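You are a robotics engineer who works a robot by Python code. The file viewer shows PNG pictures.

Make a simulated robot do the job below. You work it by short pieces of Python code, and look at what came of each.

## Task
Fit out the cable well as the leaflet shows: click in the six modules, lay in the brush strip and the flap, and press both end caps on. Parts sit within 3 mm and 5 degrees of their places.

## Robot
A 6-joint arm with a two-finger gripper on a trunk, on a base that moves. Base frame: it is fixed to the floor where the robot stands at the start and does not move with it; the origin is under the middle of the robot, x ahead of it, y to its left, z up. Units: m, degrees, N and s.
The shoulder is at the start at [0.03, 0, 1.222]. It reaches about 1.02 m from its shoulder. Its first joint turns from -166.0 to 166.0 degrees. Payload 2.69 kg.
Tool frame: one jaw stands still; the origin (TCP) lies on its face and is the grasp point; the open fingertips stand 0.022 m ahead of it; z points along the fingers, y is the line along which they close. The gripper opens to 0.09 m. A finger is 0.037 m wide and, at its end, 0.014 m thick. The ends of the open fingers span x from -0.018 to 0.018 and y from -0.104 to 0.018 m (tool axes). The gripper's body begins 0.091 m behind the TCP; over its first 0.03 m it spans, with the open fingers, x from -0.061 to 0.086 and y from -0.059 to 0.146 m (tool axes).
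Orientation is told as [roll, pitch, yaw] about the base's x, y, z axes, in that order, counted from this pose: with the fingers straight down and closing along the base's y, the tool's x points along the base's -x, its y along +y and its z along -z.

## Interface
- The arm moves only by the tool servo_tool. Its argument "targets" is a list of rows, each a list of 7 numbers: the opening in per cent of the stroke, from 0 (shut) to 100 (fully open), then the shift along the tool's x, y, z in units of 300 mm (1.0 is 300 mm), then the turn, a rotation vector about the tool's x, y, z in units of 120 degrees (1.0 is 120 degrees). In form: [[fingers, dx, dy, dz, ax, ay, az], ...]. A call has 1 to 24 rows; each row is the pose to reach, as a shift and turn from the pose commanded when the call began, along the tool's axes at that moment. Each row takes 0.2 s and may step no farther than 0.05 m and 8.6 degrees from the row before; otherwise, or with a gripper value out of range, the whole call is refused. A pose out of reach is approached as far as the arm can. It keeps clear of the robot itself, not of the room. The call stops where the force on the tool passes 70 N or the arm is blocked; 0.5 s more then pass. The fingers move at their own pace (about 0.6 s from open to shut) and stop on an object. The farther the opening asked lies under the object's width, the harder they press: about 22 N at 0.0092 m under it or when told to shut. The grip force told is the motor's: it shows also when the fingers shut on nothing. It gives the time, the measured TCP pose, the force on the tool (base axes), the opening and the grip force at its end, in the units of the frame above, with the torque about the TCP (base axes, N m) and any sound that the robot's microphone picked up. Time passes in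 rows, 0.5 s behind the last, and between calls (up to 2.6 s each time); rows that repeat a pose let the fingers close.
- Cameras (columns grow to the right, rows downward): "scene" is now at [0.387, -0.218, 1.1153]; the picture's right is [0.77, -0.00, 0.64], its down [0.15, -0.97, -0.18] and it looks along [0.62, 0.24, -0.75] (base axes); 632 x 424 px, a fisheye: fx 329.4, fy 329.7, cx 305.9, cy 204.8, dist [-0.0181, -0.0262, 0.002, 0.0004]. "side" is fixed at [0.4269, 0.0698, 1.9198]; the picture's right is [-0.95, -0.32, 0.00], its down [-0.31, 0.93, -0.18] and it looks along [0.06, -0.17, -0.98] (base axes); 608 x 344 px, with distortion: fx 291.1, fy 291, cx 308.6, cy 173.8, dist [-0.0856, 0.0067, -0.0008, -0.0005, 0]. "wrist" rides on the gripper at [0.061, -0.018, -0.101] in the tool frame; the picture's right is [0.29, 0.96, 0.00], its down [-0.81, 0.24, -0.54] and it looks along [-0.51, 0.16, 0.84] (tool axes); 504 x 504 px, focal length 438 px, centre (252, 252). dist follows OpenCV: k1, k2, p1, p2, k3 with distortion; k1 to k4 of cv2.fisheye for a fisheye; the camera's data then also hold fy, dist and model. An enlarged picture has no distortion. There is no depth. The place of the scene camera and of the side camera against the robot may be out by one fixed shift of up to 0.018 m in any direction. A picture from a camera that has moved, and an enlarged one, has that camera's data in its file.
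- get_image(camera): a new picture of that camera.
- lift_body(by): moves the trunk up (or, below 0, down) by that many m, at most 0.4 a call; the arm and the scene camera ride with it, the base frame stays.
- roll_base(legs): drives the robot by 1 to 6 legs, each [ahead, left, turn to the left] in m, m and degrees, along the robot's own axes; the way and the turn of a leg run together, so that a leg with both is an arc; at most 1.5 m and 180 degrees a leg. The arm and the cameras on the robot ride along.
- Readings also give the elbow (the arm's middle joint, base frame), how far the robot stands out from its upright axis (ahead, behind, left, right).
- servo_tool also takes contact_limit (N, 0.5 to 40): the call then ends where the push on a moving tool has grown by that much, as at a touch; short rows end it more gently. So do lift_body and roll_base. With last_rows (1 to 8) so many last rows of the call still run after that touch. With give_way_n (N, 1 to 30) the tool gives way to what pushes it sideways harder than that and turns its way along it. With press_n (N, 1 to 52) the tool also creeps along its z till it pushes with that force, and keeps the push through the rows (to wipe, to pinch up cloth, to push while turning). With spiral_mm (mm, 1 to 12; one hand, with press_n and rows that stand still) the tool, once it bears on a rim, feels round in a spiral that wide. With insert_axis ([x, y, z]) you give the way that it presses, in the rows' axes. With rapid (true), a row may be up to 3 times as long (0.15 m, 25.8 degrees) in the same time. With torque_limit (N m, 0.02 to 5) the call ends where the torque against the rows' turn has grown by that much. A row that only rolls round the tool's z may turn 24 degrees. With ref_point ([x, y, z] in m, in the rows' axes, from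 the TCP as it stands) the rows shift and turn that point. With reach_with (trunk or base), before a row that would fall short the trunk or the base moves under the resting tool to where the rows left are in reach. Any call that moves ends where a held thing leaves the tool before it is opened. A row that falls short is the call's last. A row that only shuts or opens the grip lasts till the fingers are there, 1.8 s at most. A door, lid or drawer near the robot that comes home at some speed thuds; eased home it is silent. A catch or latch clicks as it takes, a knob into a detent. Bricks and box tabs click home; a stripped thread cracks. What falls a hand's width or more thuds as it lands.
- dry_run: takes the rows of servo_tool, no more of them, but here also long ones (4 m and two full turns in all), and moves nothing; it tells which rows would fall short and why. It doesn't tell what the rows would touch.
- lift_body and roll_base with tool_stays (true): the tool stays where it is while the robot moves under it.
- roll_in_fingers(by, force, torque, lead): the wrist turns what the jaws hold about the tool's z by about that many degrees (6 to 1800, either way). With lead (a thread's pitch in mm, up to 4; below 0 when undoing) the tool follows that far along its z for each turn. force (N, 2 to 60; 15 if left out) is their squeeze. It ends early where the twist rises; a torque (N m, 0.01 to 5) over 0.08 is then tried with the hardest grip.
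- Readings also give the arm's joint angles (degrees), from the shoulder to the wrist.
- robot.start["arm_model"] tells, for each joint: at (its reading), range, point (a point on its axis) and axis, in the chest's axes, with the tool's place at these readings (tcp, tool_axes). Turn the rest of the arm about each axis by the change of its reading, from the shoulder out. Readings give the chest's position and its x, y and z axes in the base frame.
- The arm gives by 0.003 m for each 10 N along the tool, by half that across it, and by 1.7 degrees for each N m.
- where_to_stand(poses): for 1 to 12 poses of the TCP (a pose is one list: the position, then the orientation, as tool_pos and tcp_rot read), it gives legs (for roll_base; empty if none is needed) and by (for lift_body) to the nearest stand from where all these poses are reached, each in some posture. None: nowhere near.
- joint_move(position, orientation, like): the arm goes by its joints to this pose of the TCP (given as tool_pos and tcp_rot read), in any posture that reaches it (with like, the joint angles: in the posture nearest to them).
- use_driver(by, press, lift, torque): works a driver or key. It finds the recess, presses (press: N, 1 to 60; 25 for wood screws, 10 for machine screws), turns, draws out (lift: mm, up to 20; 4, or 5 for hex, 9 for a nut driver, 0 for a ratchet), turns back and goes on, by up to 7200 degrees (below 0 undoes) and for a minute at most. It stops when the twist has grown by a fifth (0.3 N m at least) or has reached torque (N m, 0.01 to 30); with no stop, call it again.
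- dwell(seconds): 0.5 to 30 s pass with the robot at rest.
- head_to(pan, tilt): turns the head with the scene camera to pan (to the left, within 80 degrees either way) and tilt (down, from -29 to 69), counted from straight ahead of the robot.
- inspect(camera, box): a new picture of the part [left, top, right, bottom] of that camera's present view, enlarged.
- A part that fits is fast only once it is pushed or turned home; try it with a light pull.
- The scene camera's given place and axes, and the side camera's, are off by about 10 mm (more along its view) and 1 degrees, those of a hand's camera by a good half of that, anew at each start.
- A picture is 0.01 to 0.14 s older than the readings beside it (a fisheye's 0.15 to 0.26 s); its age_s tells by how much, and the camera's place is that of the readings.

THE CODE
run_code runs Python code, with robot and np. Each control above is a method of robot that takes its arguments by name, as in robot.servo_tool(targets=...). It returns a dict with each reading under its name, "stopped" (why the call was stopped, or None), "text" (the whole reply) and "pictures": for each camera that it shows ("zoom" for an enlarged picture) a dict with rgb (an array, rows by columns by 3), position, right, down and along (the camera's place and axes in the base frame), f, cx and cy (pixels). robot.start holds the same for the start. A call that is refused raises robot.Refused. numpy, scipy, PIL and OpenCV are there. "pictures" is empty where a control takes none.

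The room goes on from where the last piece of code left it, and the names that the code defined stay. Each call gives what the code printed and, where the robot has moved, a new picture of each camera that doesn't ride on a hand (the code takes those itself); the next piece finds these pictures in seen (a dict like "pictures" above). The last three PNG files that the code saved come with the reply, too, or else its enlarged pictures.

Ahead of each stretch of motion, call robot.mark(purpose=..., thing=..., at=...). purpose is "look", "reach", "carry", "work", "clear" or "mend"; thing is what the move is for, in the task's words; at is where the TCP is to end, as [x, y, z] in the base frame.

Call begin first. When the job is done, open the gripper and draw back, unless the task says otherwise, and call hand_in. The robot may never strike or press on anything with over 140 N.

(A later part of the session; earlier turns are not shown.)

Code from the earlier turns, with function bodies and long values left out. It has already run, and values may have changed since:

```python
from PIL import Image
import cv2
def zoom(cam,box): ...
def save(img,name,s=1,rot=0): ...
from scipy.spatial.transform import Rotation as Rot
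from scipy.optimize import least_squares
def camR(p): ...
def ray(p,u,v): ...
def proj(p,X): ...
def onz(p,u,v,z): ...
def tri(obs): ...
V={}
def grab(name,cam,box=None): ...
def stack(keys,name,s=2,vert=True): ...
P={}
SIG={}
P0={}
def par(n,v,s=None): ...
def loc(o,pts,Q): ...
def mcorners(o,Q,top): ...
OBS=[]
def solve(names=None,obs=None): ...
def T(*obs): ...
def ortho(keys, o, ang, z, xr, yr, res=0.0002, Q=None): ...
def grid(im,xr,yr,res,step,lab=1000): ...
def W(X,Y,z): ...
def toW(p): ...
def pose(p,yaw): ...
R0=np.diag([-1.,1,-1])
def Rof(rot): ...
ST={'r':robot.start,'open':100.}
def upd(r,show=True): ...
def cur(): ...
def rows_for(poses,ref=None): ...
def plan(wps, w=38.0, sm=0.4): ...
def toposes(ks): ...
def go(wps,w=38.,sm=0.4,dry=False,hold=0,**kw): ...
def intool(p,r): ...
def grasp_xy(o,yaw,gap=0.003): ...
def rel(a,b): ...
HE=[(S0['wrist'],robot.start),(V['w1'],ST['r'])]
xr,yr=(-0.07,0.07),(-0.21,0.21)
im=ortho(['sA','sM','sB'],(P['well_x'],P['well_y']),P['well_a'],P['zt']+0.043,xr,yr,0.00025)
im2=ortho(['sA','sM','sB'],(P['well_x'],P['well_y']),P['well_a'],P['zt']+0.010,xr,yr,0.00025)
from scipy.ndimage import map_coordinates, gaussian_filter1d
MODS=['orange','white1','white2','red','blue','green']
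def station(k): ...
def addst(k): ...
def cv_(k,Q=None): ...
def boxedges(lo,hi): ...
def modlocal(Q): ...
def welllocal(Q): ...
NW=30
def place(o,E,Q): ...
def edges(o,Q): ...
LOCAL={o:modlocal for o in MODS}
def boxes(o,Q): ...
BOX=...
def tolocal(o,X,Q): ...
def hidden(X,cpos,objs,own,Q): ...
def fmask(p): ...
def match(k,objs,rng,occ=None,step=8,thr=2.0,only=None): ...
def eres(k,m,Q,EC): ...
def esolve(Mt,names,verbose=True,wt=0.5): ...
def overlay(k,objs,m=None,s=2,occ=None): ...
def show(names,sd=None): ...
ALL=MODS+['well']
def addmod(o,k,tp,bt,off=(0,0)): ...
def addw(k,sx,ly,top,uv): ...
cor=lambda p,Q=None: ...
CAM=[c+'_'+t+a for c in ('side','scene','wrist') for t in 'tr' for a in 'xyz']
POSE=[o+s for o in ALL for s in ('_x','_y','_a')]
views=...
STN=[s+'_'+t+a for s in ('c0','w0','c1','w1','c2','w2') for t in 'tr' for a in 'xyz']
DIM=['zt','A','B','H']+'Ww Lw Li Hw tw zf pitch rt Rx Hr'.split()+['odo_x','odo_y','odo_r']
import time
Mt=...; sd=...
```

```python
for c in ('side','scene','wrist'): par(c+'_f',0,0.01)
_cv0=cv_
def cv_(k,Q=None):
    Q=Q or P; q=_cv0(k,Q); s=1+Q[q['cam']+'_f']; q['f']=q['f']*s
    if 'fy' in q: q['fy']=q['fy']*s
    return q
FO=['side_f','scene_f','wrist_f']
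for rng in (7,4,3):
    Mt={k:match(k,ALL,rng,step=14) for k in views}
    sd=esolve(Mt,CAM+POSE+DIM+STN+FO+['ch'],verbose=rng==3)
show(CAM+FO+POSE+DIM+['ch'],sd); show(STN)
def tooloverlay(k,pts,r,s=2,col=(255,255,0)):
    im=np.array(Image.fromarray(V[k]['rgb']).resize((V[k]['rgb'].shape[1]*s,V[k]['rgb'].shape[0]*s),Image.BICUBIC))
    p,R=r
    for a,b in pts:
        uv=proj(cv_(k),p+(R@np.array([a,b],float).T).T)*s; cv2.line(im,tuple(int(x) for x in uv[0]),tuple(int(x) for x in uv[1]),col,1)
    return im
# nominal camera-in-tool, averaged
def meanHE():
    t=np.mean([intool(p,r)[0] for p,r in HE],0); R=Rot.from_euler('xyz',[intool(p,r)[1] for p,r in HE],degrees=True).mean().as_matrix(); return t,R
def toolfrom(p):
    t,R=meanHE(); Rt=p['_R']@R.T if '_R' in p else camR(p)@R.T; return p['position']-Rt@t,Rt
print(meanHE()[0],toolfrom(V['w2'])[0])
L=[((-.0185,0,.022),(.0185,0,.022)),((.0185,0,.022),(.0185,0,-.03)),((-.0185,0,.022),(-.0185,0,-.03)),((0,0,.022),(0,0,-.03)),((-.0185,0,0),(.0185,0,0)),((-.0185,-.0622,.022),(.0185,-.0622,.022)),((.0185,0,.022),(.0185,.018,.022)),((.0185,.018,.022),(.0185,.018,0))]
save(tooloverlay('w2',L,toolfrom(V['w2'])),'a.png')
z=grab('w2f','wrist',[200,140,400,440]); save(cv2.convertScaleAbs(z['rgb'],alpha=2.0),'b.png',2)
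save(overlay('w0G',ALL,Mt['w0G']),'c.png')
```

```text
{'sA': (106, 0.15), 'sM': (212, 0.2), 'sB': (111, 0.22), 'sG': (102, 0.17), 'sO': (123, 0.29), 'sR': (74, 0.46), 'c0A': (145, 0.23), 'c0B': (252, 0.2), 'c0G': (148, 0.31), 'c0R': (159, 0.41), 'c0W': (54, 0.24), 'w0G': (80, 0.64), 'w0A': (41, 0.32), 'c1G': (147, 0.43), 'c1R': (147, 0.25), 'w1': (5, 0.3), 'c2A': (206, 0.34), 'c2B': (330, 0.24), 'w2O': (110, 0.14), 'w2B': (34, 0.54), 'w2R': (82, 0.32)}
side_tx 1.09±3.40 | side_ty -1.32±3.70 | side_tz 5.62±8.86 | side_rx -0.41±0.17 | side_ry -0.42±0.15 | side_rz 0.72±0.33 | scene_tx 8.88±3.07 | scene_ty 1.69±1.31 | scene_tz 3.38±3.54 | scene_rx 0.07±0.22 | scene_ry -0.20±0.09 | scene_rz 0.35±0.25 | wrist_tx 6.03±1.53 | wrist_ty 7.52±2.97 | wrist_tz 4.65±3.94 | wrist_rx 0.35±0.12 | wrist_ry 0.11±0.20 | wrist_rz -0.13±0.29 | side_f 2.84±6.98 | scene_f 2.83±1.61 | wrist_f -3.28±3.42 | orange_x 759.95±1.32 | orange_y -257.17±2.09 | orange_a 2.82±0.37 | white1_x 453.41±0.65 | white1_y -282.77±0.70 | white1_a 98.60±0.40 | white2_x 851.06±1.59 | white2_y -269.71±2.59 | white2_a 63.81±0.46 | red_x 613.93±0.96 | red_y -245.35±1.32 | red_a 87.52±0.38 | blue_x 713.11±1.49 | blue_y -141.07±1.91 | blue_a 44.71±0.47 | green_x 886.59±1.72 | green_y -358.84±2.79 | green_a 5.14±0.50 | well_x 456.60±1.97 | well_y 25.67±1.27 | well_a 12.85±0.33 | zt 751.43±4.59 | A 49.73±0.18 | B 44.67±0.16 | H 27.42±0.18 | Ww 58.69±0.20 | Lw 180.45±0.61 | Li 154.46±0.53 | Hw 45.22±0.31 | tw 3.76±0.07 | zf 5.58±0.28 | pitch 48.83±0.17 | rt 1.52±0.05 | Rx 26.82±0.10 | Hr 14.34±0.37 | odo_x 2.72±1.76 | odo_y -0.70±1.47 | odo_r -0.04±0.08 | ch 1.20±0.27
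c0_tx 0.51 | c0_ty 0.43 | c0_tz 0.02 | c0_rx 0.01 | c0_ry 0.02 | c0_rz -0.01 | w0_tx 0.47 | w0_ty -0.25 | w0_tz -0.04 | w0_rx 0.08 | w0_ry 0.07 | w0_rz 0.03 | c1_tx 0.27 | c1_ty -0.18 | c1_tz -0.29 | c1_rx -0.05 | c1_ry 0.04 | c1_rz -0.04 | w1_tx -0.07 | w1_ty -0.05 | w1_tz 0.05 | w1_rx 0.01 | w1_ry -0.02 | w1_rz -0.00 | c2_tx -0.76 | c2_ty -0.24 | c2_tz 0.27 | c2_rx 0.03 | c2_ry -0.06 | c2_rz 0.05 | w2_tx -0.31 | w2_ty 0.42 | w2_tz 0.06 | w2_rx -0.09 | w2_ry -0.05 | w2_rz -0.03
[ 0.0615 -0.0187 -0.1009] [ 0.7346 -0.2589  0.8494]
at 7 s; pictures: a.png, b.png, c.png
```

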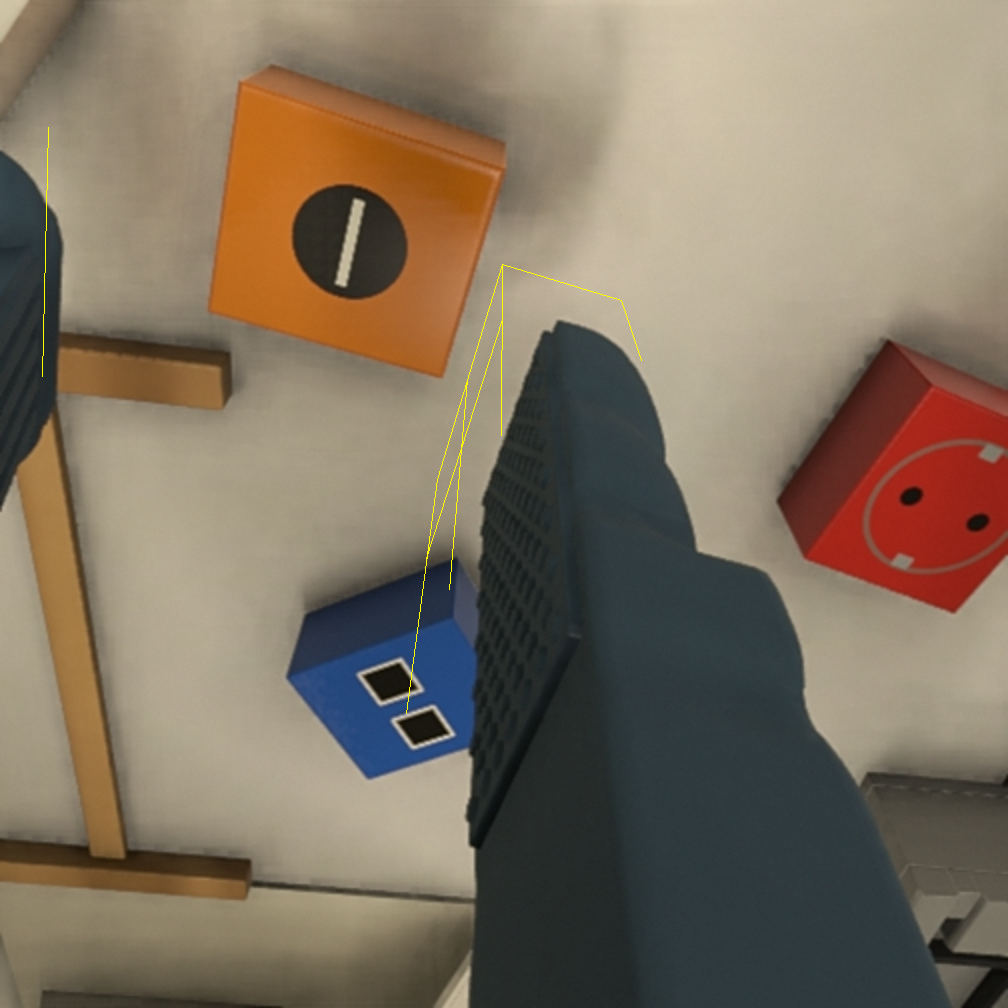

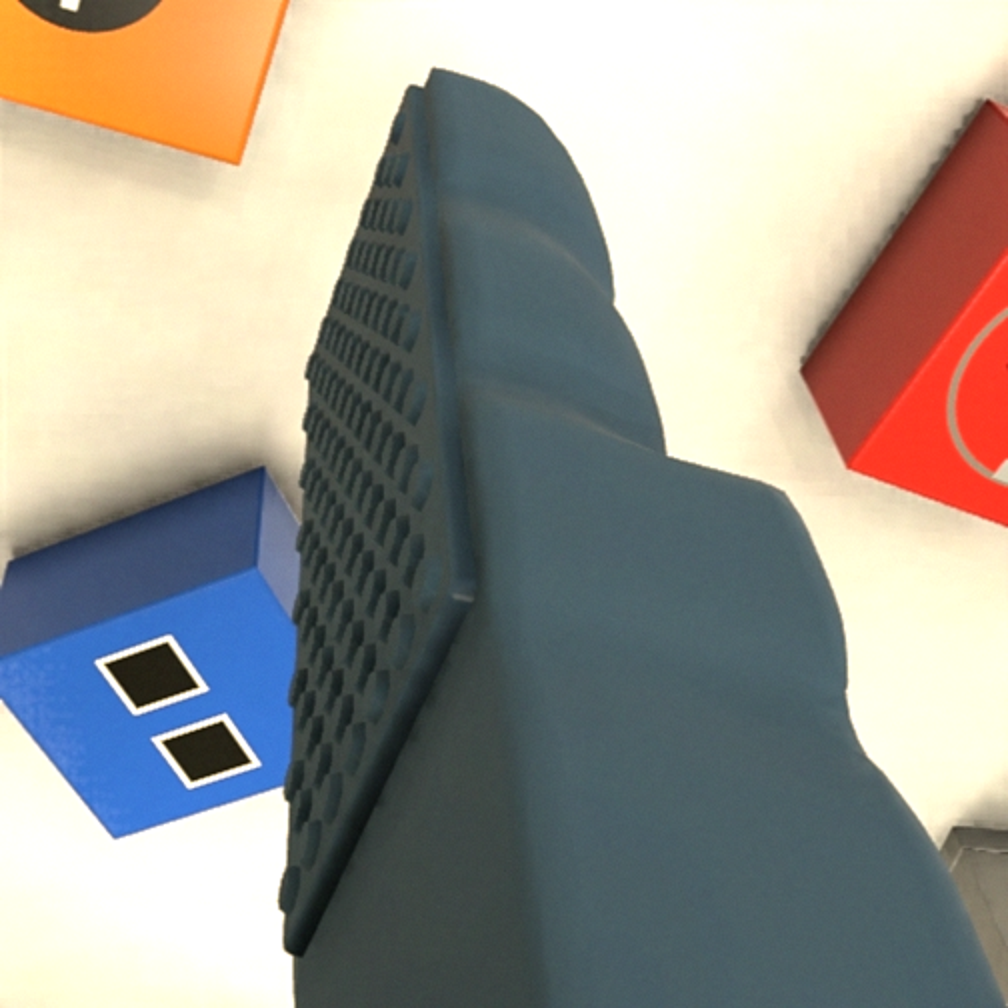

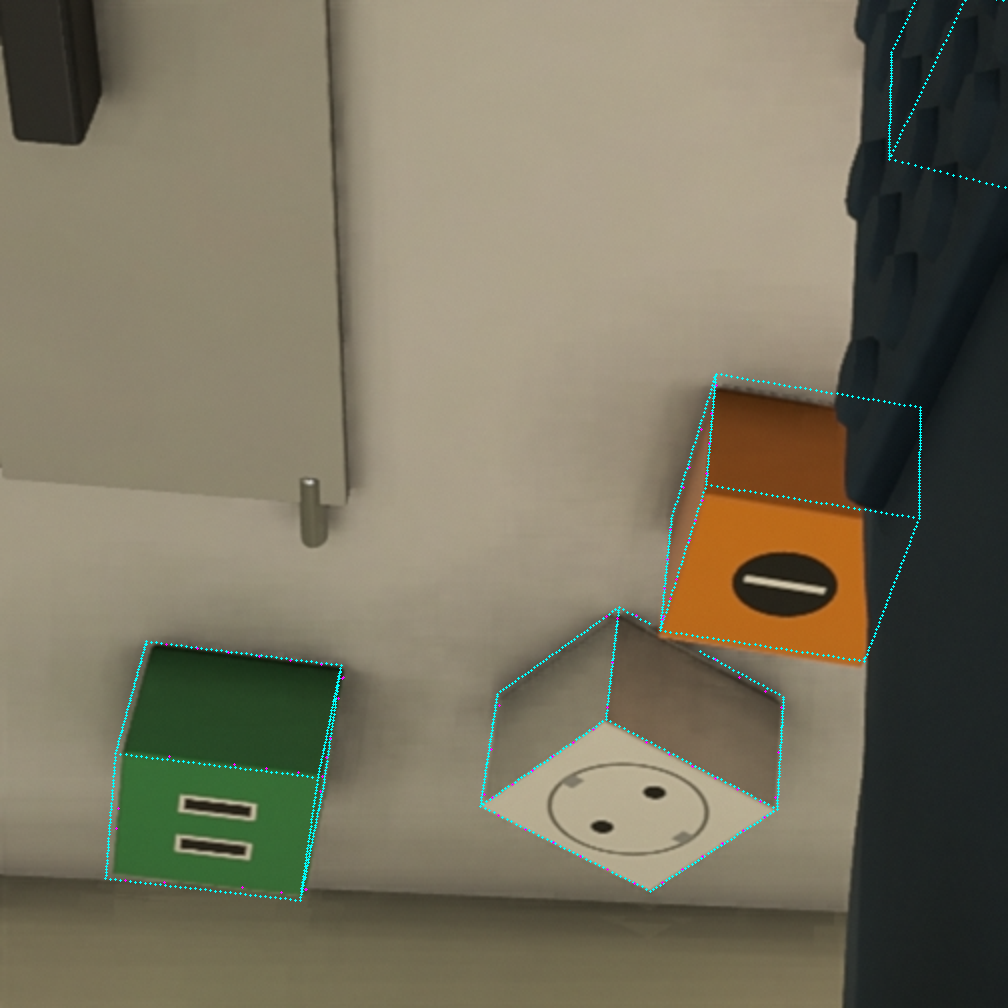

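```python
for a in 'xyz': par('scene_w'+a,0,0.009)
_cv1=cv_
def cv_(k,Q=None):
    Q=Q or P; q=_cv1(k,Q)
    if q['cam']=='scene': q['position']=q['position']+[Q['scene_wx'],Q['scene_wy'],Q['scene_wz']]
    return q
SW=['scene_wx','scene_wy','scene_wz']
for n in STN+FO: P[n]=0
sd=solve(CAM+POSE+SW+['zt','A','B','H','Hw','odo_x','odo_y','odo_r'])
for rng in (6,4,3):
    Mt={k:match(k,ALL,rng,step=14) for k in views}
    sd=esolve(Mt,CAM+SW+POSE+DIM+STN,verbose=rng==3)
show(CAM+SW+POSE+DIM,sd); show(STN)
save(tooloverlay('w2',L,toolfrom(V['w2'])),'a.png')
save(overlay('w0G',ALL,Mt['w0G']),'c.png')
```

```text
rms 0.6722407357490344 bad [('c0W', array([386., 352.]), array([-0.2, -3.8]))]
{'sA': (102, 0.18), 'sM': (200, 0.22), 'sB': (115, 0.22), 'sG': (105, 0.19), 'sO': (125, 0.21), 'sR': (72, 0.5), 'c0A': (146, 0.21), 'c0B': (259, 0.22), 'c0G': (161, 0.38), 'c0R': (167, 0.38), 'c0W': (59, 0.15), 'w0G': (102, 0.27), 'w0A': (130, 0.22), 'c1G': (143, 0.33), 'c1R': (154, 0.3), 'w1': (13, 0.52), 'c2A': (208, 0.35), 'c2B': (326, 0.23), 'w2O': (100, 0.17), 'w2B': (32, 0.13), 'w2R': (79, 0.25)}
side_tx -1.51±3.44 | side_ty -6.69±3.41 | side_tz 10.30±5.23 | side_rx -0.34±0.15 | side_ry -0.47±0.15 | side_rz 0.52±0.32 | scene_tx 9.48±5.04 | scene_ty 0.79±1.76 | scene_tz 5.34±5.89 | scene_rx 0.17±0.22 | scene_ry -0.30±0.09 | scene_rz 0.21±0.25 | wrist_tx 2.48±1.57 | wrist_ty 1.57±2.99 | wrist_tz 0.23±3.96 | wrist_rx -0.07±0.09 | wrist_ry -0.09±0.19 | wrist_rz -0.45±0.28 | scene_wx 6.36±0.91 | scene_wy -6.55±0.89 | scene_wz 1.08±7.39 | orange_x 765.81±1.40 | orange_y -261.72±2.17 | orange_a 3.01±0.37 | white1_x 459.57±0.90 | white1_y -288.27±0.88 | white1_a 98.70±0.40 | white2_x 856.94±1.62 | white2_y -273.91±2.66 | white2_a 64.17±0.45 | red_x 619.91±1.12 | red_y -250.36±1.44 | red_a 87.76±0.38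 | blue_x 718.62±1.55 | blue_y -145.65±1.97 | blue_a 45.07±0.46 | green_x 892.76±1.74 | green_y -363.03±2.86 | green_a 5.26±0.44 | well_x 461.54±2.03 | well_y 19.99±1.26 | well_a 13.05±0.33 | zt 752.32±4.66 | A 49.74±0.17 | B 44.66±0.15 | H 26.98±0.19 | Ww 58.60±0.19 | Lw 180.27±0.56 | Li 154.32±0.49 | Hw 45.17±0.27 | tw 3.76±0.06 | zf 5.50±0.26 | pitch 48.80±0.16 | rt 1.50±0.05 | Rx 26.80±0.09 | Hr 14.28±0.26 | odo_x 1.99±1.73 | odo_y -1.37±1.42 | odo_r -0.00±0.08
c0_tx 0.06 | c0_ty 0.10 | c0_tz -0.11 | c0_rx 0.00 | c0_ry 0.01 | c0_rz 0.01 | w0_tx 0.04 | w0_ty 0.13 | w0_tz -0.02 | w0_rx -0.02 | w0_ry 0.01 | w0_rz -0.00 | c1_tx 0.29 | c1_ty -0.17 | c1_tz -0.24 | c1_rx -0.02 | c1_ry 0.02 | c1_rz -0.04 | w1_tx -0.02 | w1_ty -0.17 | w1_tz 0.07 | w1_rx 0.03 | w1_ry -0.01 | w1_rz -0.01 | c2_tx -0.32 | c2_ty 0.07 | c2_tz 0.36 | c2_rx 0.02 | c2_ry -0.04 | c2_rz 0.03 | w2_tx 0.01 | w2_ty 0.06 | w2_tz -0.04 | w2_rx -0.02 | w2_ry -0.00 | w2_rz 0.01
at 7 s; pictures: a.png, c.png
```

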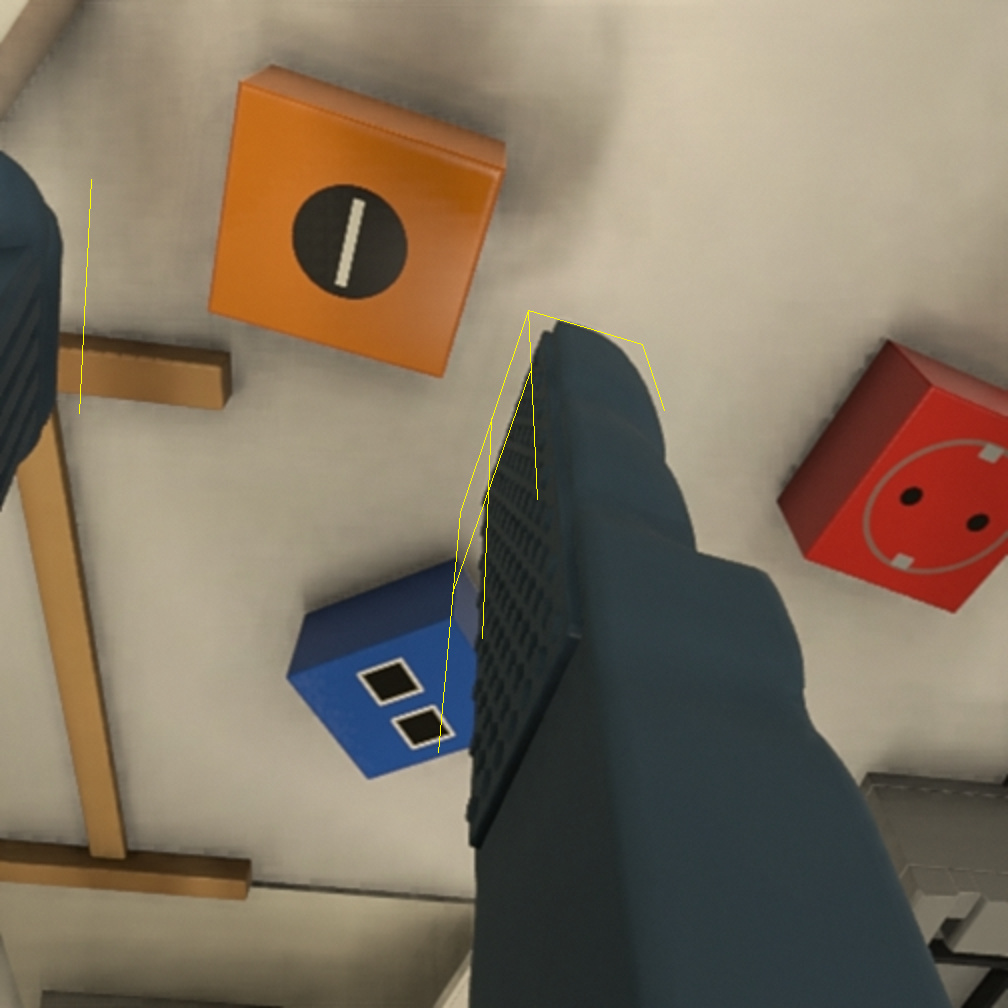

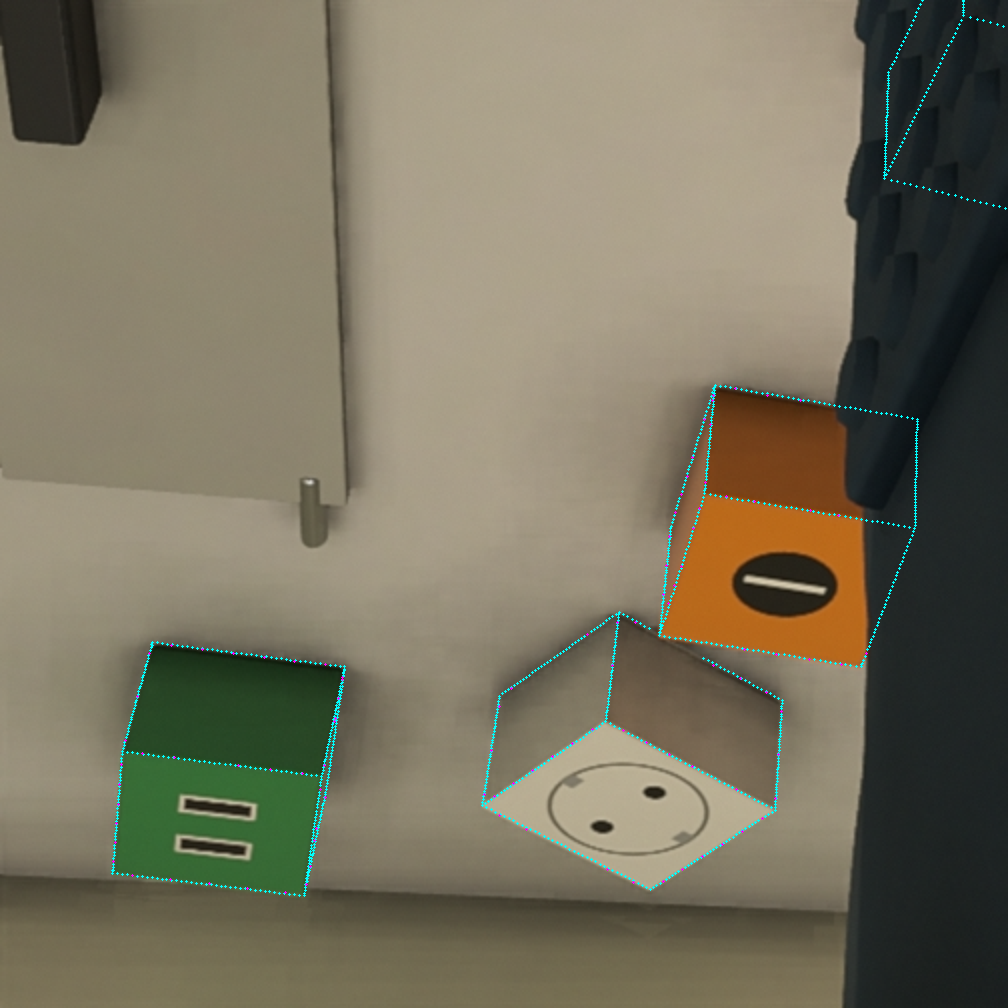

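```python
pt,Rt=toolfrom(V['w2']); c=cv_('w2f')
cpos=Rt.T@(c['position']-pt); print('cam in tool',cpos)
pts={'tipN':(408,87),'tipF':(306,372),'topN':(455,598),'topF':(285,945),'bodytipN':(432,69)}
D={k:Rt.T@ray(c,u/2,v/2)[1] for k,(u,v) in pts.items()}
for y in (0,0.002,0.003,0.004,0.005):
    print(y,{k:((cpos+d*(y-cpos[1])/d[1])*1000).round(1) for k,d in D.items()})
```

```text
cam in tool [ 0.0608 -0.0159 -0.1016]
0 {'tipN': array([23.3,  0. ,  1.7]), 'tipF': array([-3.5,  0. ,  2.9]), 'topN': array([ 23.8,   0. , -55.6]), 'topF': array([ -1.8,   0. , -54.1]), 'bodytipN': array([27.8,  0. , -5.7])}
0.002 {'tipN': array([18.6,  2. , 14.7]), 'tipF': array([-11.6,   2. ,  16. ]), 'topN': array([ 19.1,   2. , -49.8]), 'topF': array([ -9.6,   2. , -48.1]), 'bodytipN': array([23.6,  2. ,  6.3])}
0.003 {'tipN': array([16.3,  3. , 21.2]), 'tipF': array([-15.7,   3. ,  22.5]), 'topN': array([ 16.8,   3. , -46.9]), 'topF': array([-13.6,   3. , -45.2]), 'bodytipN': array([21.5,  3. , 12.3])}
0.004 {'tipN': array([13.9,  4. , 27.7]), 'tipF': array([-19.7,   4. ,  29.1]), 'topN': array([ 14.5,   4. , -44. ]), 'topF': array([-17.5,   4. , -42.2]), 'bodytipN': array([19.4,  4. , 18.4])}
0.005 {'tipN': array([11.6,  5. , 34.2]), 'tipF': array([-23.7,   5. ,  35.7]), 'topN': array([ 12.2,   5. , -41.2]), 'topF': array([-21.4,   5. , -39.2]), 'bodytipN': array([17.4,  5. , 24.4])}
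at 7 s; pictures: none, as the robot has not moved
```

```python
SIG['pitch']=0.00002;P0['pitch']=0.049
Mt={k:match(k,ALL,3,step=14) for k in views}; sd=esolve(Mt,CAM+SW+POSE+DIM+STN,verbose=False); show(CAM+SW+POSE+DIM,sd)
def cur():
    p=robot.get_image(camera='wrist')['pictures']['wrist']; u_,_,v_=np.linalg.svd(camR(p)); p=dict(p); p['_R']=u_@v_
    return toolfrom(p)
def eul(R): return Rot.from_matrix(R@R0).as_euler('xyz',degrees=True)
def plan(wps,w=38.,sm=0.4):
    p0,Rc=cur(); rot=eul(Rc); y0=ST.get('yaw',rot[2]); y0=rot[2]+360*round((y0-rot[2])/360)
    K=[np.r_[p0,rot[0],rot[1],y0,ST['open']]];Ts=[0]
    for p,yaw,o,v in wps:
        rp=(0,0)
        if yaw is not None and np.ndim(yaw): rp=yaw[:2]; yaw=yaw[2]
        k=np.r_[p,rp[0],rp[1],K[-1][5] if yaw is None else yaw,K[-1][6] if o is None else o/0.9]
        Ts.append(Ts[-1]+max(np.linalg.norm(k[:3]-K[-1][:3])/v,np.linalg.norm(k[3:6]-K[-1][3:6])/w,0.02));K.append(k)
    K=np.array(K);n=int(np.ceil((Ts[-1]+sm)/0.2-1e-6));out=[]
    for i in range(1,n+1):
        t=i*(Ts[-1]+sm)/n; tt=np.linspace(t-sm,t,21)
        out.append(np.array([np.interp(tt,Ts,K[:,j]).mean() for j in range(7)]))
    return out
def grip(o,n=1):
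    r=upd(robot.servo_tool(targets=[[o/0.9,0,0,0,0,0,0]]*n)); ST['open']=o/0.9; return r
g=grasp_xy('orange',93.0,0.001); g[2]=P['zt']+0.0355
robot.mark(purpose='reach',thing='orange module',at=[float(x) for x in g])
r=go([(g+[0,0,0.025],93.0,None,0.1),(g,None,None,0.06)])
print(g,cur()[0],eul(cur()[1]))
grab('w3','wrist');addst('w3');HE.append((V['w3'],r))
save(overlay('w3',['orange']),'a.png')
```

```text
side_tx -2.24±3.40 | side_ty -7.08±3.40 | side_tz 6.91±4.55 | side_rx -0.39±0.15 | side_ry -0.45±0.15 | side_rz 0.52±0.32 | scene_tx 9.75±5.03 | scene_ty 1.53±1.65 | scene_tz 5.45±5.89 | scene_rx 0.17±0.22 | scene_ry -0.30±0.09 | scene_rz 0.21±0.25 | wrist_tx 1.27±1.31 | wrist_ty 0.89±2.94 | wrist_tz 0.22±3.96 | wrist_rx -0.10±0.09 | wrist_ry -0.07±0.19 | wrist_rz -0.44±0.28 | scene_wx 6.43±0.91 | scene_wy -6.65±0.89 | scene_wz 1.05±7.39 | orange_x 767.11±1.00 | orange_y -261.61±2.17 | orange_a 3.02±0.37 | white1_x 459.79±0.89 | white1_y -288.28±0.88 | white1_a 98.69±0.40 | white2_x 858.56±1.06 | white2_y -273.83±2.66 | white2_a 64.16±0.45 | red_x 620.69±0.96 | red_y -250.21±1.44 | red_a 87.76±0.38 | blue_x 719.78±1.29 | blue_y -145.12±1.94 | blue_a 45.10±0.47 | green_x 894.45±1.15 | green_y -363.27±2.86 | green_a 5.38±0.45 | well_x 461.76±2.03 | well_y 21.12±0.92 | well_a 13.05±0.33 | zt 751.15±4.57 | A 49.92±0.10 | B 44.80±0.09 | H 27.08±0.17 | Ww 58.83±0.07 | Lw 180.96±0.16 | Li 154.91±0.16 | Hw 45.34±0.24 | tw 3.78±0.06 | zf 5.53±0.25 | pitch 49.00±0.02 | rt 1.50±0.05 | Rx 26.90±0.05 | Hr 14.35±0.26 | odo_x 1.55±1.70 | odo_y -0.53±1.28 | odo_r -0.00±0.08
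t 8.5 pos [0.7401, -0.2634, 0.7867] rot [-0.3, 0.0, 92.8] F [-0.1, -0.4, 0.5] T [-0.01, -0.02, 0.02] w 0.0622 0.0 stop None j [-1.8, 66.3, 0.0, 88.1, 0.0, 25.1, -90.7]
  >> ["joints allow a turn about the tool's z of: [260.0, -80.0]"]
[ 0.7412 -0.263   0.7866] [ 0.7398 -0.2638  0.7858] [-0.1879 -0.0444 92.7429]
at 9 s; pictures: scene, side, a.png
```

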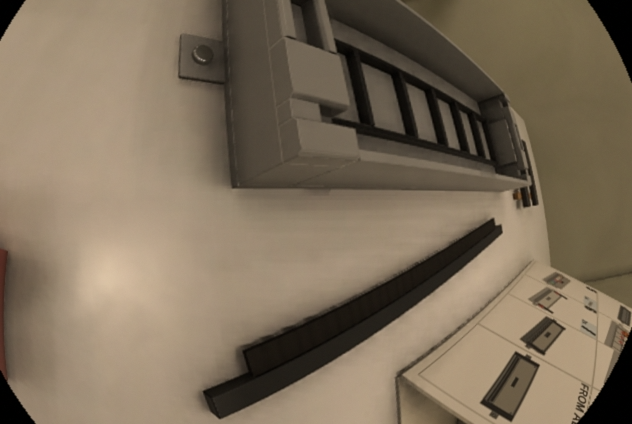

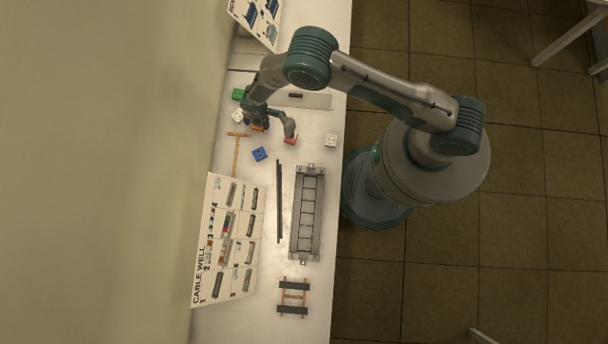

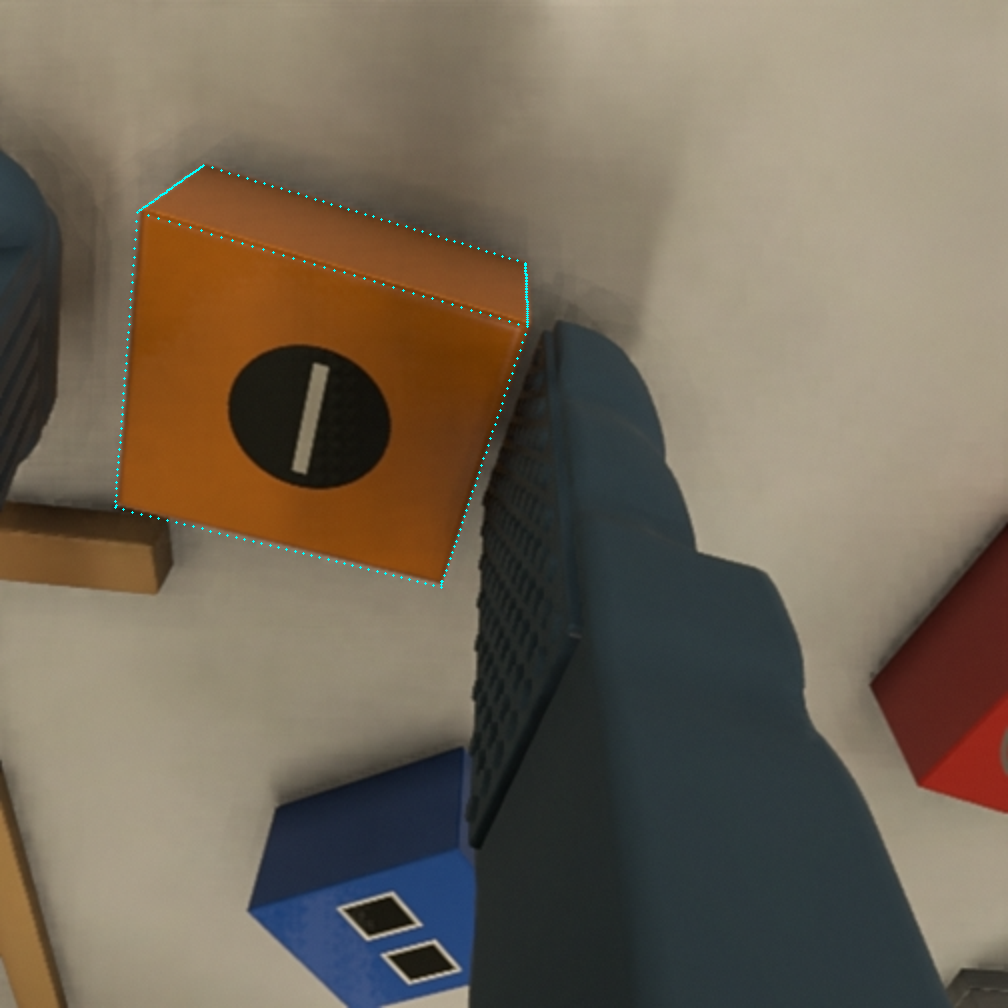

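```python
grab('c3A','scene',[170,0,390,200]);grab('c3B','scene',[380,50,545,215]);grab('c3S','scene',[190,310,330,424]);grab('c3S2','scene',[420,190,520,280]);addst('c3A')
r=grip(36)
grab('w4','wrist');addst('w4');HE.append((V['w4'],r))
print(cur()[0],eul(cur()[1]))
save(overlay('w4',['orange']),'a.png')
```

```text
t 9.3 pos [0.7397, -0.2639, 0.7871] rot [-0.2, 0.0, 92.8] F [1.2, 0.9, 0.3] T [0.01, 0.02, -0.01] w 0.0487 21.7 stop None j [-1.8, 66.3, 0.0, 88.1, 0.0, 25.3, -90.7]
  >> ['mean force: [-0.18, -0.12, 0.24]', "joints allow a turn about the tool's z of: [260.0, -80.0]"]
[ 0.7396 -0.2638  0.7876] [-0.1179  0.0443 92.7353]
at 9 s; pictures: scene, side, a.png
```

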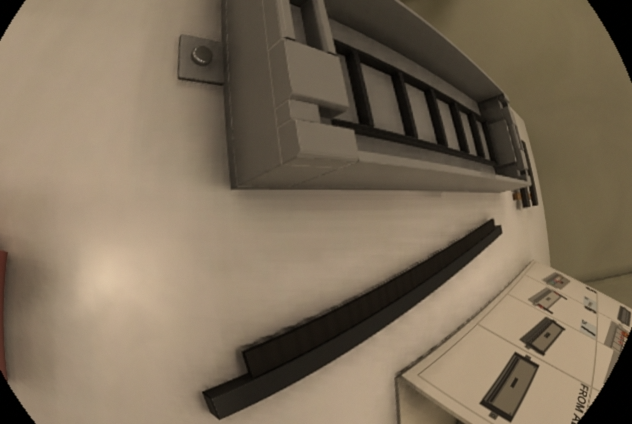

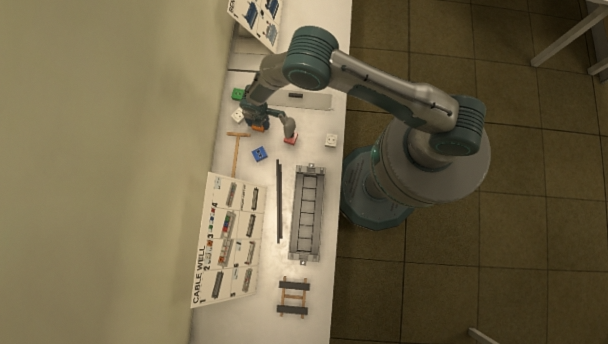

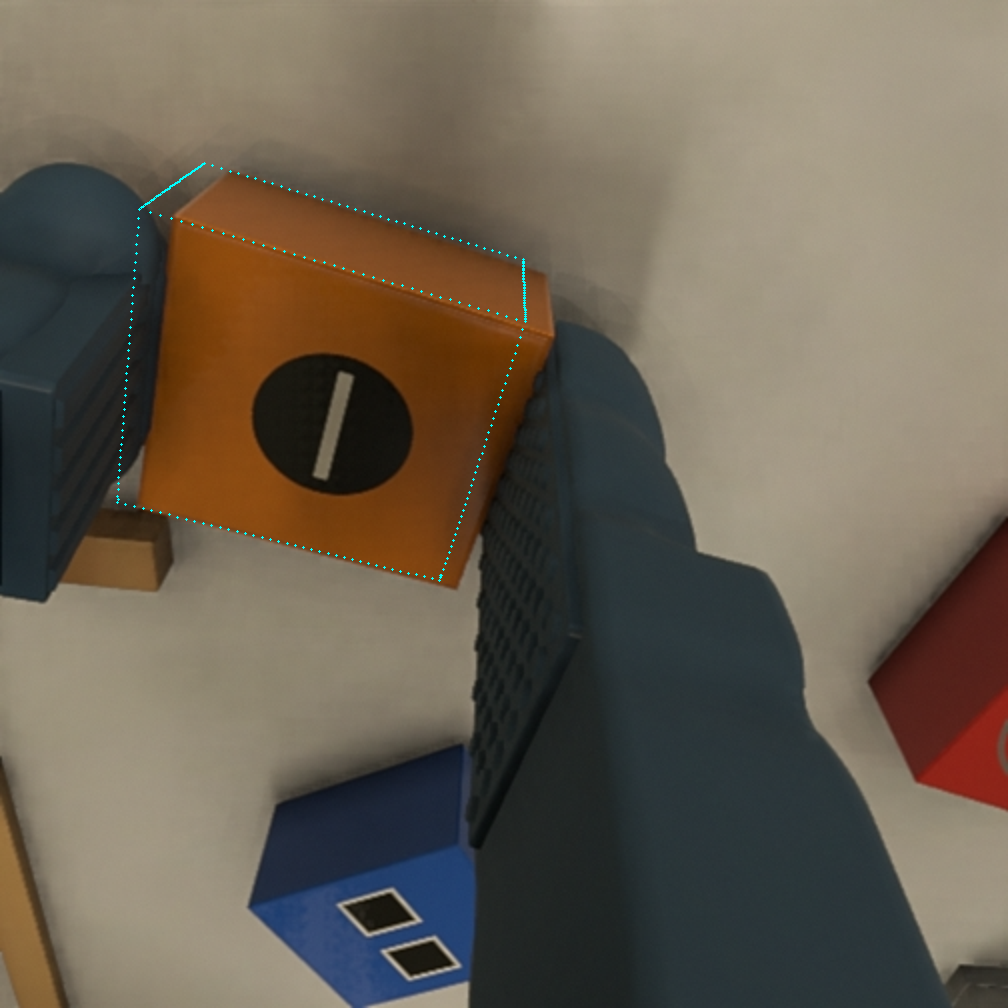

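```python
def oR(o,Q): return cv2.Rodrigues(np.array([0,0,Q[o+'_a']]))[0]@cv2.Rodrigues(np.array([Q.get(o+'_rp',0.),Q.get(o+'_rq',0.),0]))[0]
def opos(o,Q): return np.array([Q[o+'_x'],Q[o+'_y'],Q['zt']+Q.get(o+'_z',0)])
def place(o,E,Q): return E@oR(o,Q).T+opos(o,Q)
def tolocal(o,X,Q): return (np.atleast_2d(X)-opos(o,Q))@oR(o,Q)
def setobj(o,p,R,sp=0.003,sr=2.):
    a=np.arctan2(R[1,0],R[0,0]); rv=Rot.from_matrix(Rot.from_euler('z',-a).as_matrix()@R).as_rotvec()
    par(o+'_x',p[0],sp);par(o+'_y',p[1],sp);par(o+'_z',p[2]-P['zt'],sp);par(o+'_a',a,np.radians(sr));par(o+'_rp',rv[0],np.radians(sr));par(o+'_rq',rv[1],np.radians(sr))
D6=lambda o:[o+s for s in ('_x','_y','_z','_a','_rp','_rq')]
def truetool(k):
    # tool pose that goes with the fitted camera of view k
    c=cv_(k); t,R=meanHE(); dt=np.array([P['wrist_t'+a] for a in 'xyz']); dR=cv2.Rodrigues(np.array([P['wrist_r'+a] for a in 'xyz']))[0]
    Rt=camR(c)@(R@dR).T; return c['position']-Rt@(t+R@dt),Rt
def inhand(o,k):
    p,R=truetool(k); return R.T@(opos(o,P)-p),R.T@oR(o,P)
def ph(h): print('in hand mm',(h[0]*1000).round(2),'axes',h[1].round(3).tolist())
LOCAL['held']=modlocal
def fitheld(ks,h0,o='held',rngs=(10,5,3),only=None):
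    p,R=truetool(ks[0]); setobj(o,p+R@h0[0],R@h0[1])
    for rng in rngs:
        M={k:match(k,[o],rng*V[k]['f']/438.5,step=6,only=only) for k in ks}; sd=esolve(M,D6(o),verbose=rng==rngs[-1])
    h=inhand(o,ks[0]); ph(h); return h,M
grab('w4z','wrist',[55,70,295,310])
h0=inhand('orange','w4'); h0=(h0[0]+[0,0.003,0],h0[1])
h,M=fitheld(['w4z'],h0)
save(overlay('w4z',['held'],M['w4z']),'a.png')
pt,Rt=truetool('w4'); c=cv_('w4'); cp=Rt.T@(c['position']-pt)
for u,v in [(600,335),(650,390),(665,460),(697,550),(765,572),(800,660),(806,715),(865,790),(940,1000),(65,163),(0,200),(0,370),(55,385),(135,275),(48,600)]:
    d=Rt.T@ray(c,u/2,v/2)[1]; print((u,v),[((cp+d*(x-cp[0])/d[0])*1000).round(1) for x in (0.018,0.010)])
```

```text
{'w4z': (227, 0.22)}
in hand mm [ -1.08 -23.96  36.05] axes [[0.02, -1.0, 0.003], [-1.0, -0.02, 0.0], [-0.0, -0.003, -1.0]]
(600, 335) [array([18. , 10.4, 23.4]), array([10. , 15.6, 46.5])]
(650, 390) [array([18. , 16.2,  7.8]), array([10. , 22.4, 28. ])]
(665, 460) [array([ 18. ,  15.2, -11.9]), array([10. , 21.3,  4.7])]
(697, 550) [array([ 18. ,  15.8, -29.7]), array([ 10. ,  21.9, -16.5])]
(765, 572) [array([ 18. ,  23. , -30.5]), array([ 10. ,  30.5, -17.4])]
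(800, 660) [array([ 18. ,  23. , -43.3]), array([ 10. ,  30.4, -32.6])]
(806, 715) [array([ 18. ,  21.3, -50.3]), array([ 10. ,  28.5, -40.9])]
(865, 790) [array([ 18. ,  24.1, -57.1]), array([ 10. ,  31.7, -48.9])]
(940, 1000) [array([ 18. ,  23.1, -72.7]), array([ 10. ,  30.6, -67.5])]
(65, 163) [array([ 18. , -69.2,  28.3]), array([ 10. , -78.8,  52.3])]
(0, 200) [array([ 18. , -68.4,   8.1]), array([ 10. , -78. ,  28.3])]
(0, 370) [array([ 18. , -50.5, -30.3]), array([ 10. , -56.7, -17.1])]
(55, 385) [array([ 18. , -45.8, -30.4]), array([ 10. , -51.1, -17.2])]
(135, 275) [array([ 18. , -48.7,  -2.5]), array([ 10. , -54.5,  15.8])]
(48, 600) [array([ 18. , -35.2, -56.5]), array([ 10. , -38.5, -48.3])]
at 9 s; pictures: a.png
```

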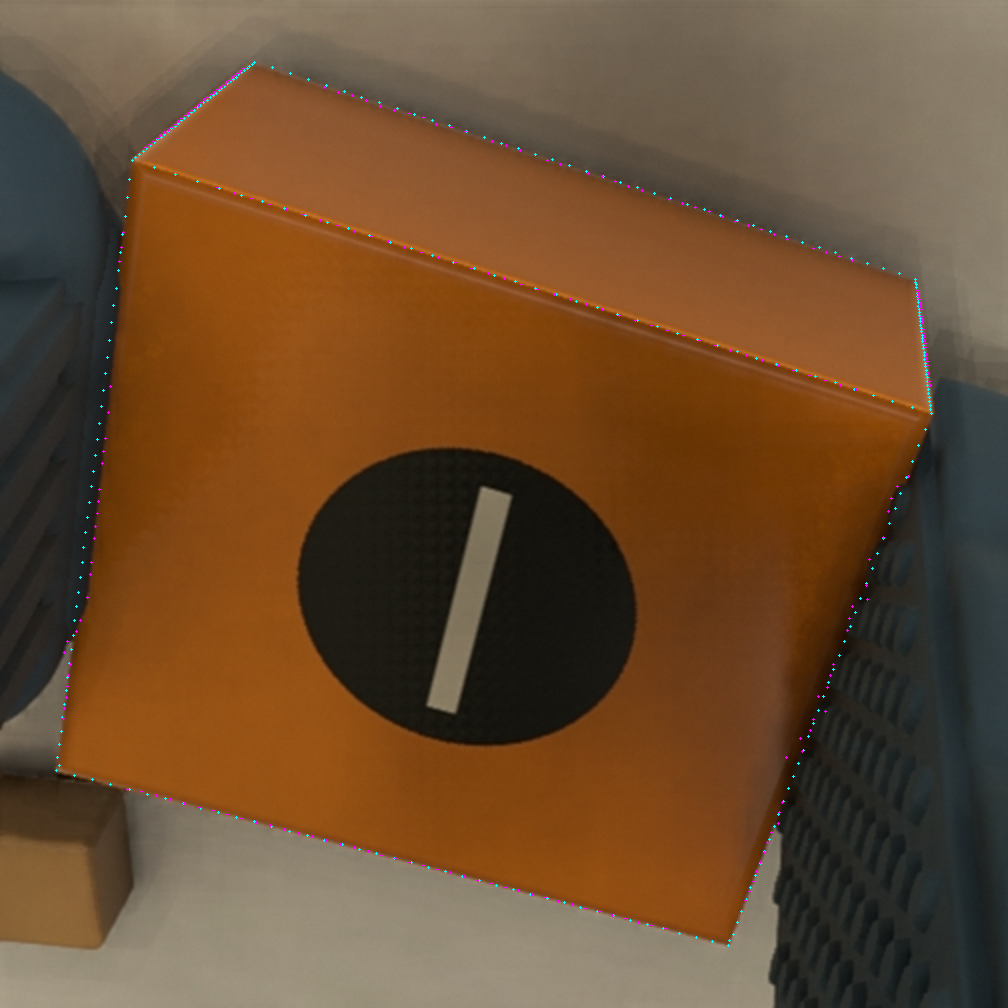

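```python
def toolfor(p,R,h):
    Rt=R@h[1].T; return p-Rt@h[0],Rt
def Rz(a): return Rot.from_euler('z',a,degrees=True).as_matrix()
def pocket(i,dz,h,yawnear=103):
    p=W(0,(2.5-i)*0.049,P['zf']+dz); best=None
    for f in (0,180):
        t,Rt=toolfor(p,Rz(np.degrees(P['well_a'])+f),h); e=eul(Rt)
        if abs((e[2]-yawnear+180)%360-180)<90: return t,e
t,e=pocket(0,0.020,h); print(t,e)
p0=cur()[0]; zc=P['zt']+0.105
robot.mark(purpose='carry',thing='orange module',at=[float(x) for x in pocket(0,0,h)[0]])
wps=[(np.r_[p0[:2],zc],None,None,0.15),(np.r_[t[:2],zc],e[2],None,0.22),(t,None,None,0.1)]
go(wps,dry=True)
r=go(wps)
grab('w5','wrist');addst('w5');HE.append((V['w5'],r));print(t,cur()[0],eul(cur()[1]))
p,R=truetool('w5'); setobj('held',p+R@h[0],R@h[1])
save(overlay('w5',['well','held']),'a.png')
```

```text
[0.4111 0.1336 0.8127] [  0.0103   0.1617 104.1741]
19 rows; every row is in reach
t 13.6 pos [0.4104, 0.1359, 0.8122] rot [-0.1, -0.1, 104.2] F [-0.1, -0.5, -0.5] T [-0.03, 0.01, -0.01] w 0.0487 21.9 stop None j [-58.0, 57.6, 0.0, 108.7, -0.4, 13.5, -45.5]
  >> ["joints allow a turn about the tool's z of: [220.0, -130.0]"]
[0.4111 0.1336 0.8127] [0.4102 0.1343 0.8107] [ -0.0446   0.0521 104.1877]
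at 14 s; pictures: scene, side, a.png
```

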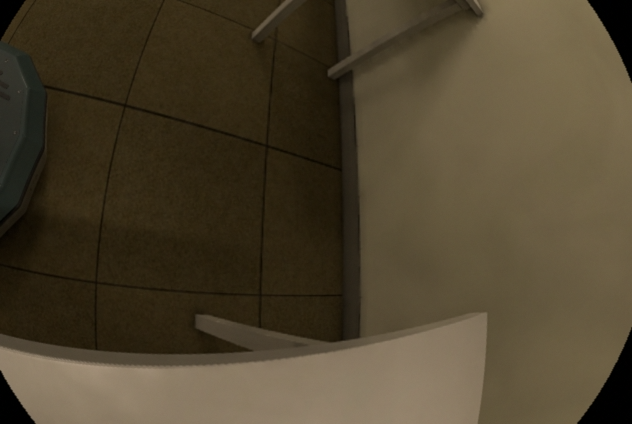

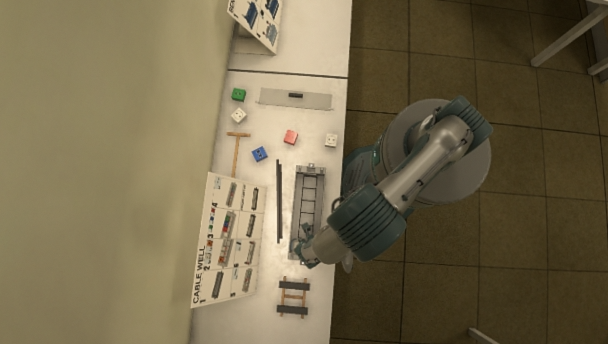

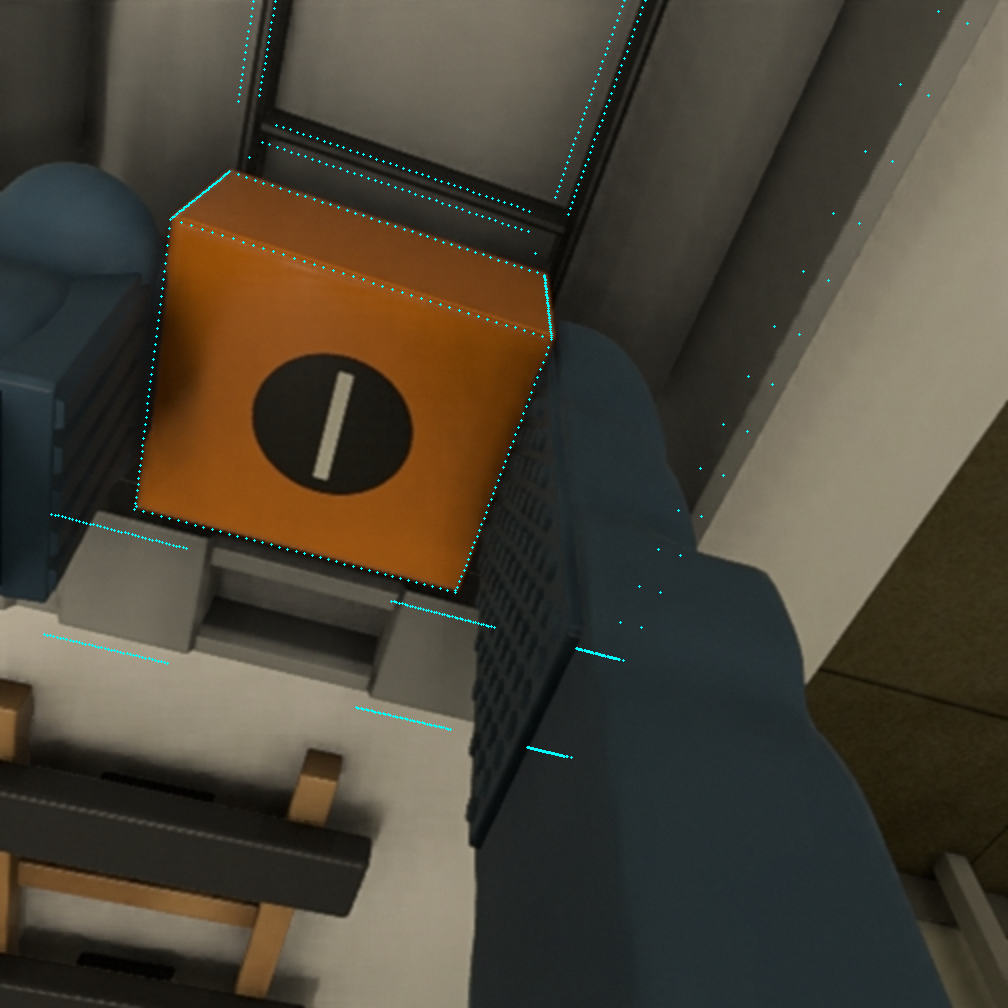

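```python
S6=lambda s:[s+'_'+t+a for t in 'tr' for a in 'xyz']
def fitcam(ks,objs,occ,rngs=(12,6,3,2),st=0.003,sr=0.25,only=None):
    s=station(ks[0]); addst(ks[0]); keep={n:SIG[n] for n in S6(s)}
    for n in S6(s): SIG[n]=st if '_t' in n else np.radians(sr)
    for rng in rngs:
        M={k:match(k,objs,rng*V[k]['f']/438.5,occ=occ,step=7,only=only) for k in ks}; sd=esolve(M,S6(s),verbose=rng==rngs[-1])
    SIG.update(keep); show(S6(s),sd); return M
def hold_fit(ks,h,objs=('well',),o='held',rngs=(12,6,3,2)):
    p,R=truetool(ks[0]); setobj(o,p+R@h[0],R@h[1])
    M=fitcam(ks,list(objs),list(objs)+[o],rngs=rngs)
    h2,M2=fitheld(ks,h,o=o,rngs=(4,2))
    pw=toW(opos(o,P)); Rw=Rz(-np.degrees(P['well_a']))@oR(o,P)
    print('held in well mm',(pw*1000).round(2),'rot',Rot.from_matrix(Rw).as_euler('xyz',degrees=True).round(2))
    return h2,M
grab('w5z','wrist',[90,0,360,270]);grab('w5y','wrist',[0,230,260,490])
h,M=hold_fit(['w5','w5z','w5y'],h)
save(overlay('w5',['well','held'],M['w5']),'a.png');save(overlay('w5z',['well','held'],M['w5z']),'b.png')
```

```text
{'w5': (111, 0.09), 'w5z': (123, 0.11), 'w5y': (52, 0.07)}
w5_tx -2.84±0.53 | w5_ty 1.64±0.43 | w5_tz 0.18±0.19 | w5_rx -0.00±0.16 | w5_ry -0.07±0.21 | w5_rz -0.04±0.11
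{'w5': (97, 0.17), 'w5z': (154, 0.32), 'w5y': (64, 0.12)}
in hand mm [ -0.5  -23.69  35.95] axes [[0.014, -1.0, -0.011], [-1.0, -0.014, -0.008], [0.008, 0.011, -1.0]]
held in well mm [  1.43 125.2   24.35] rot [-0.64  0.35  0.34]
at 14 s; pictures: a.png, b.png
```

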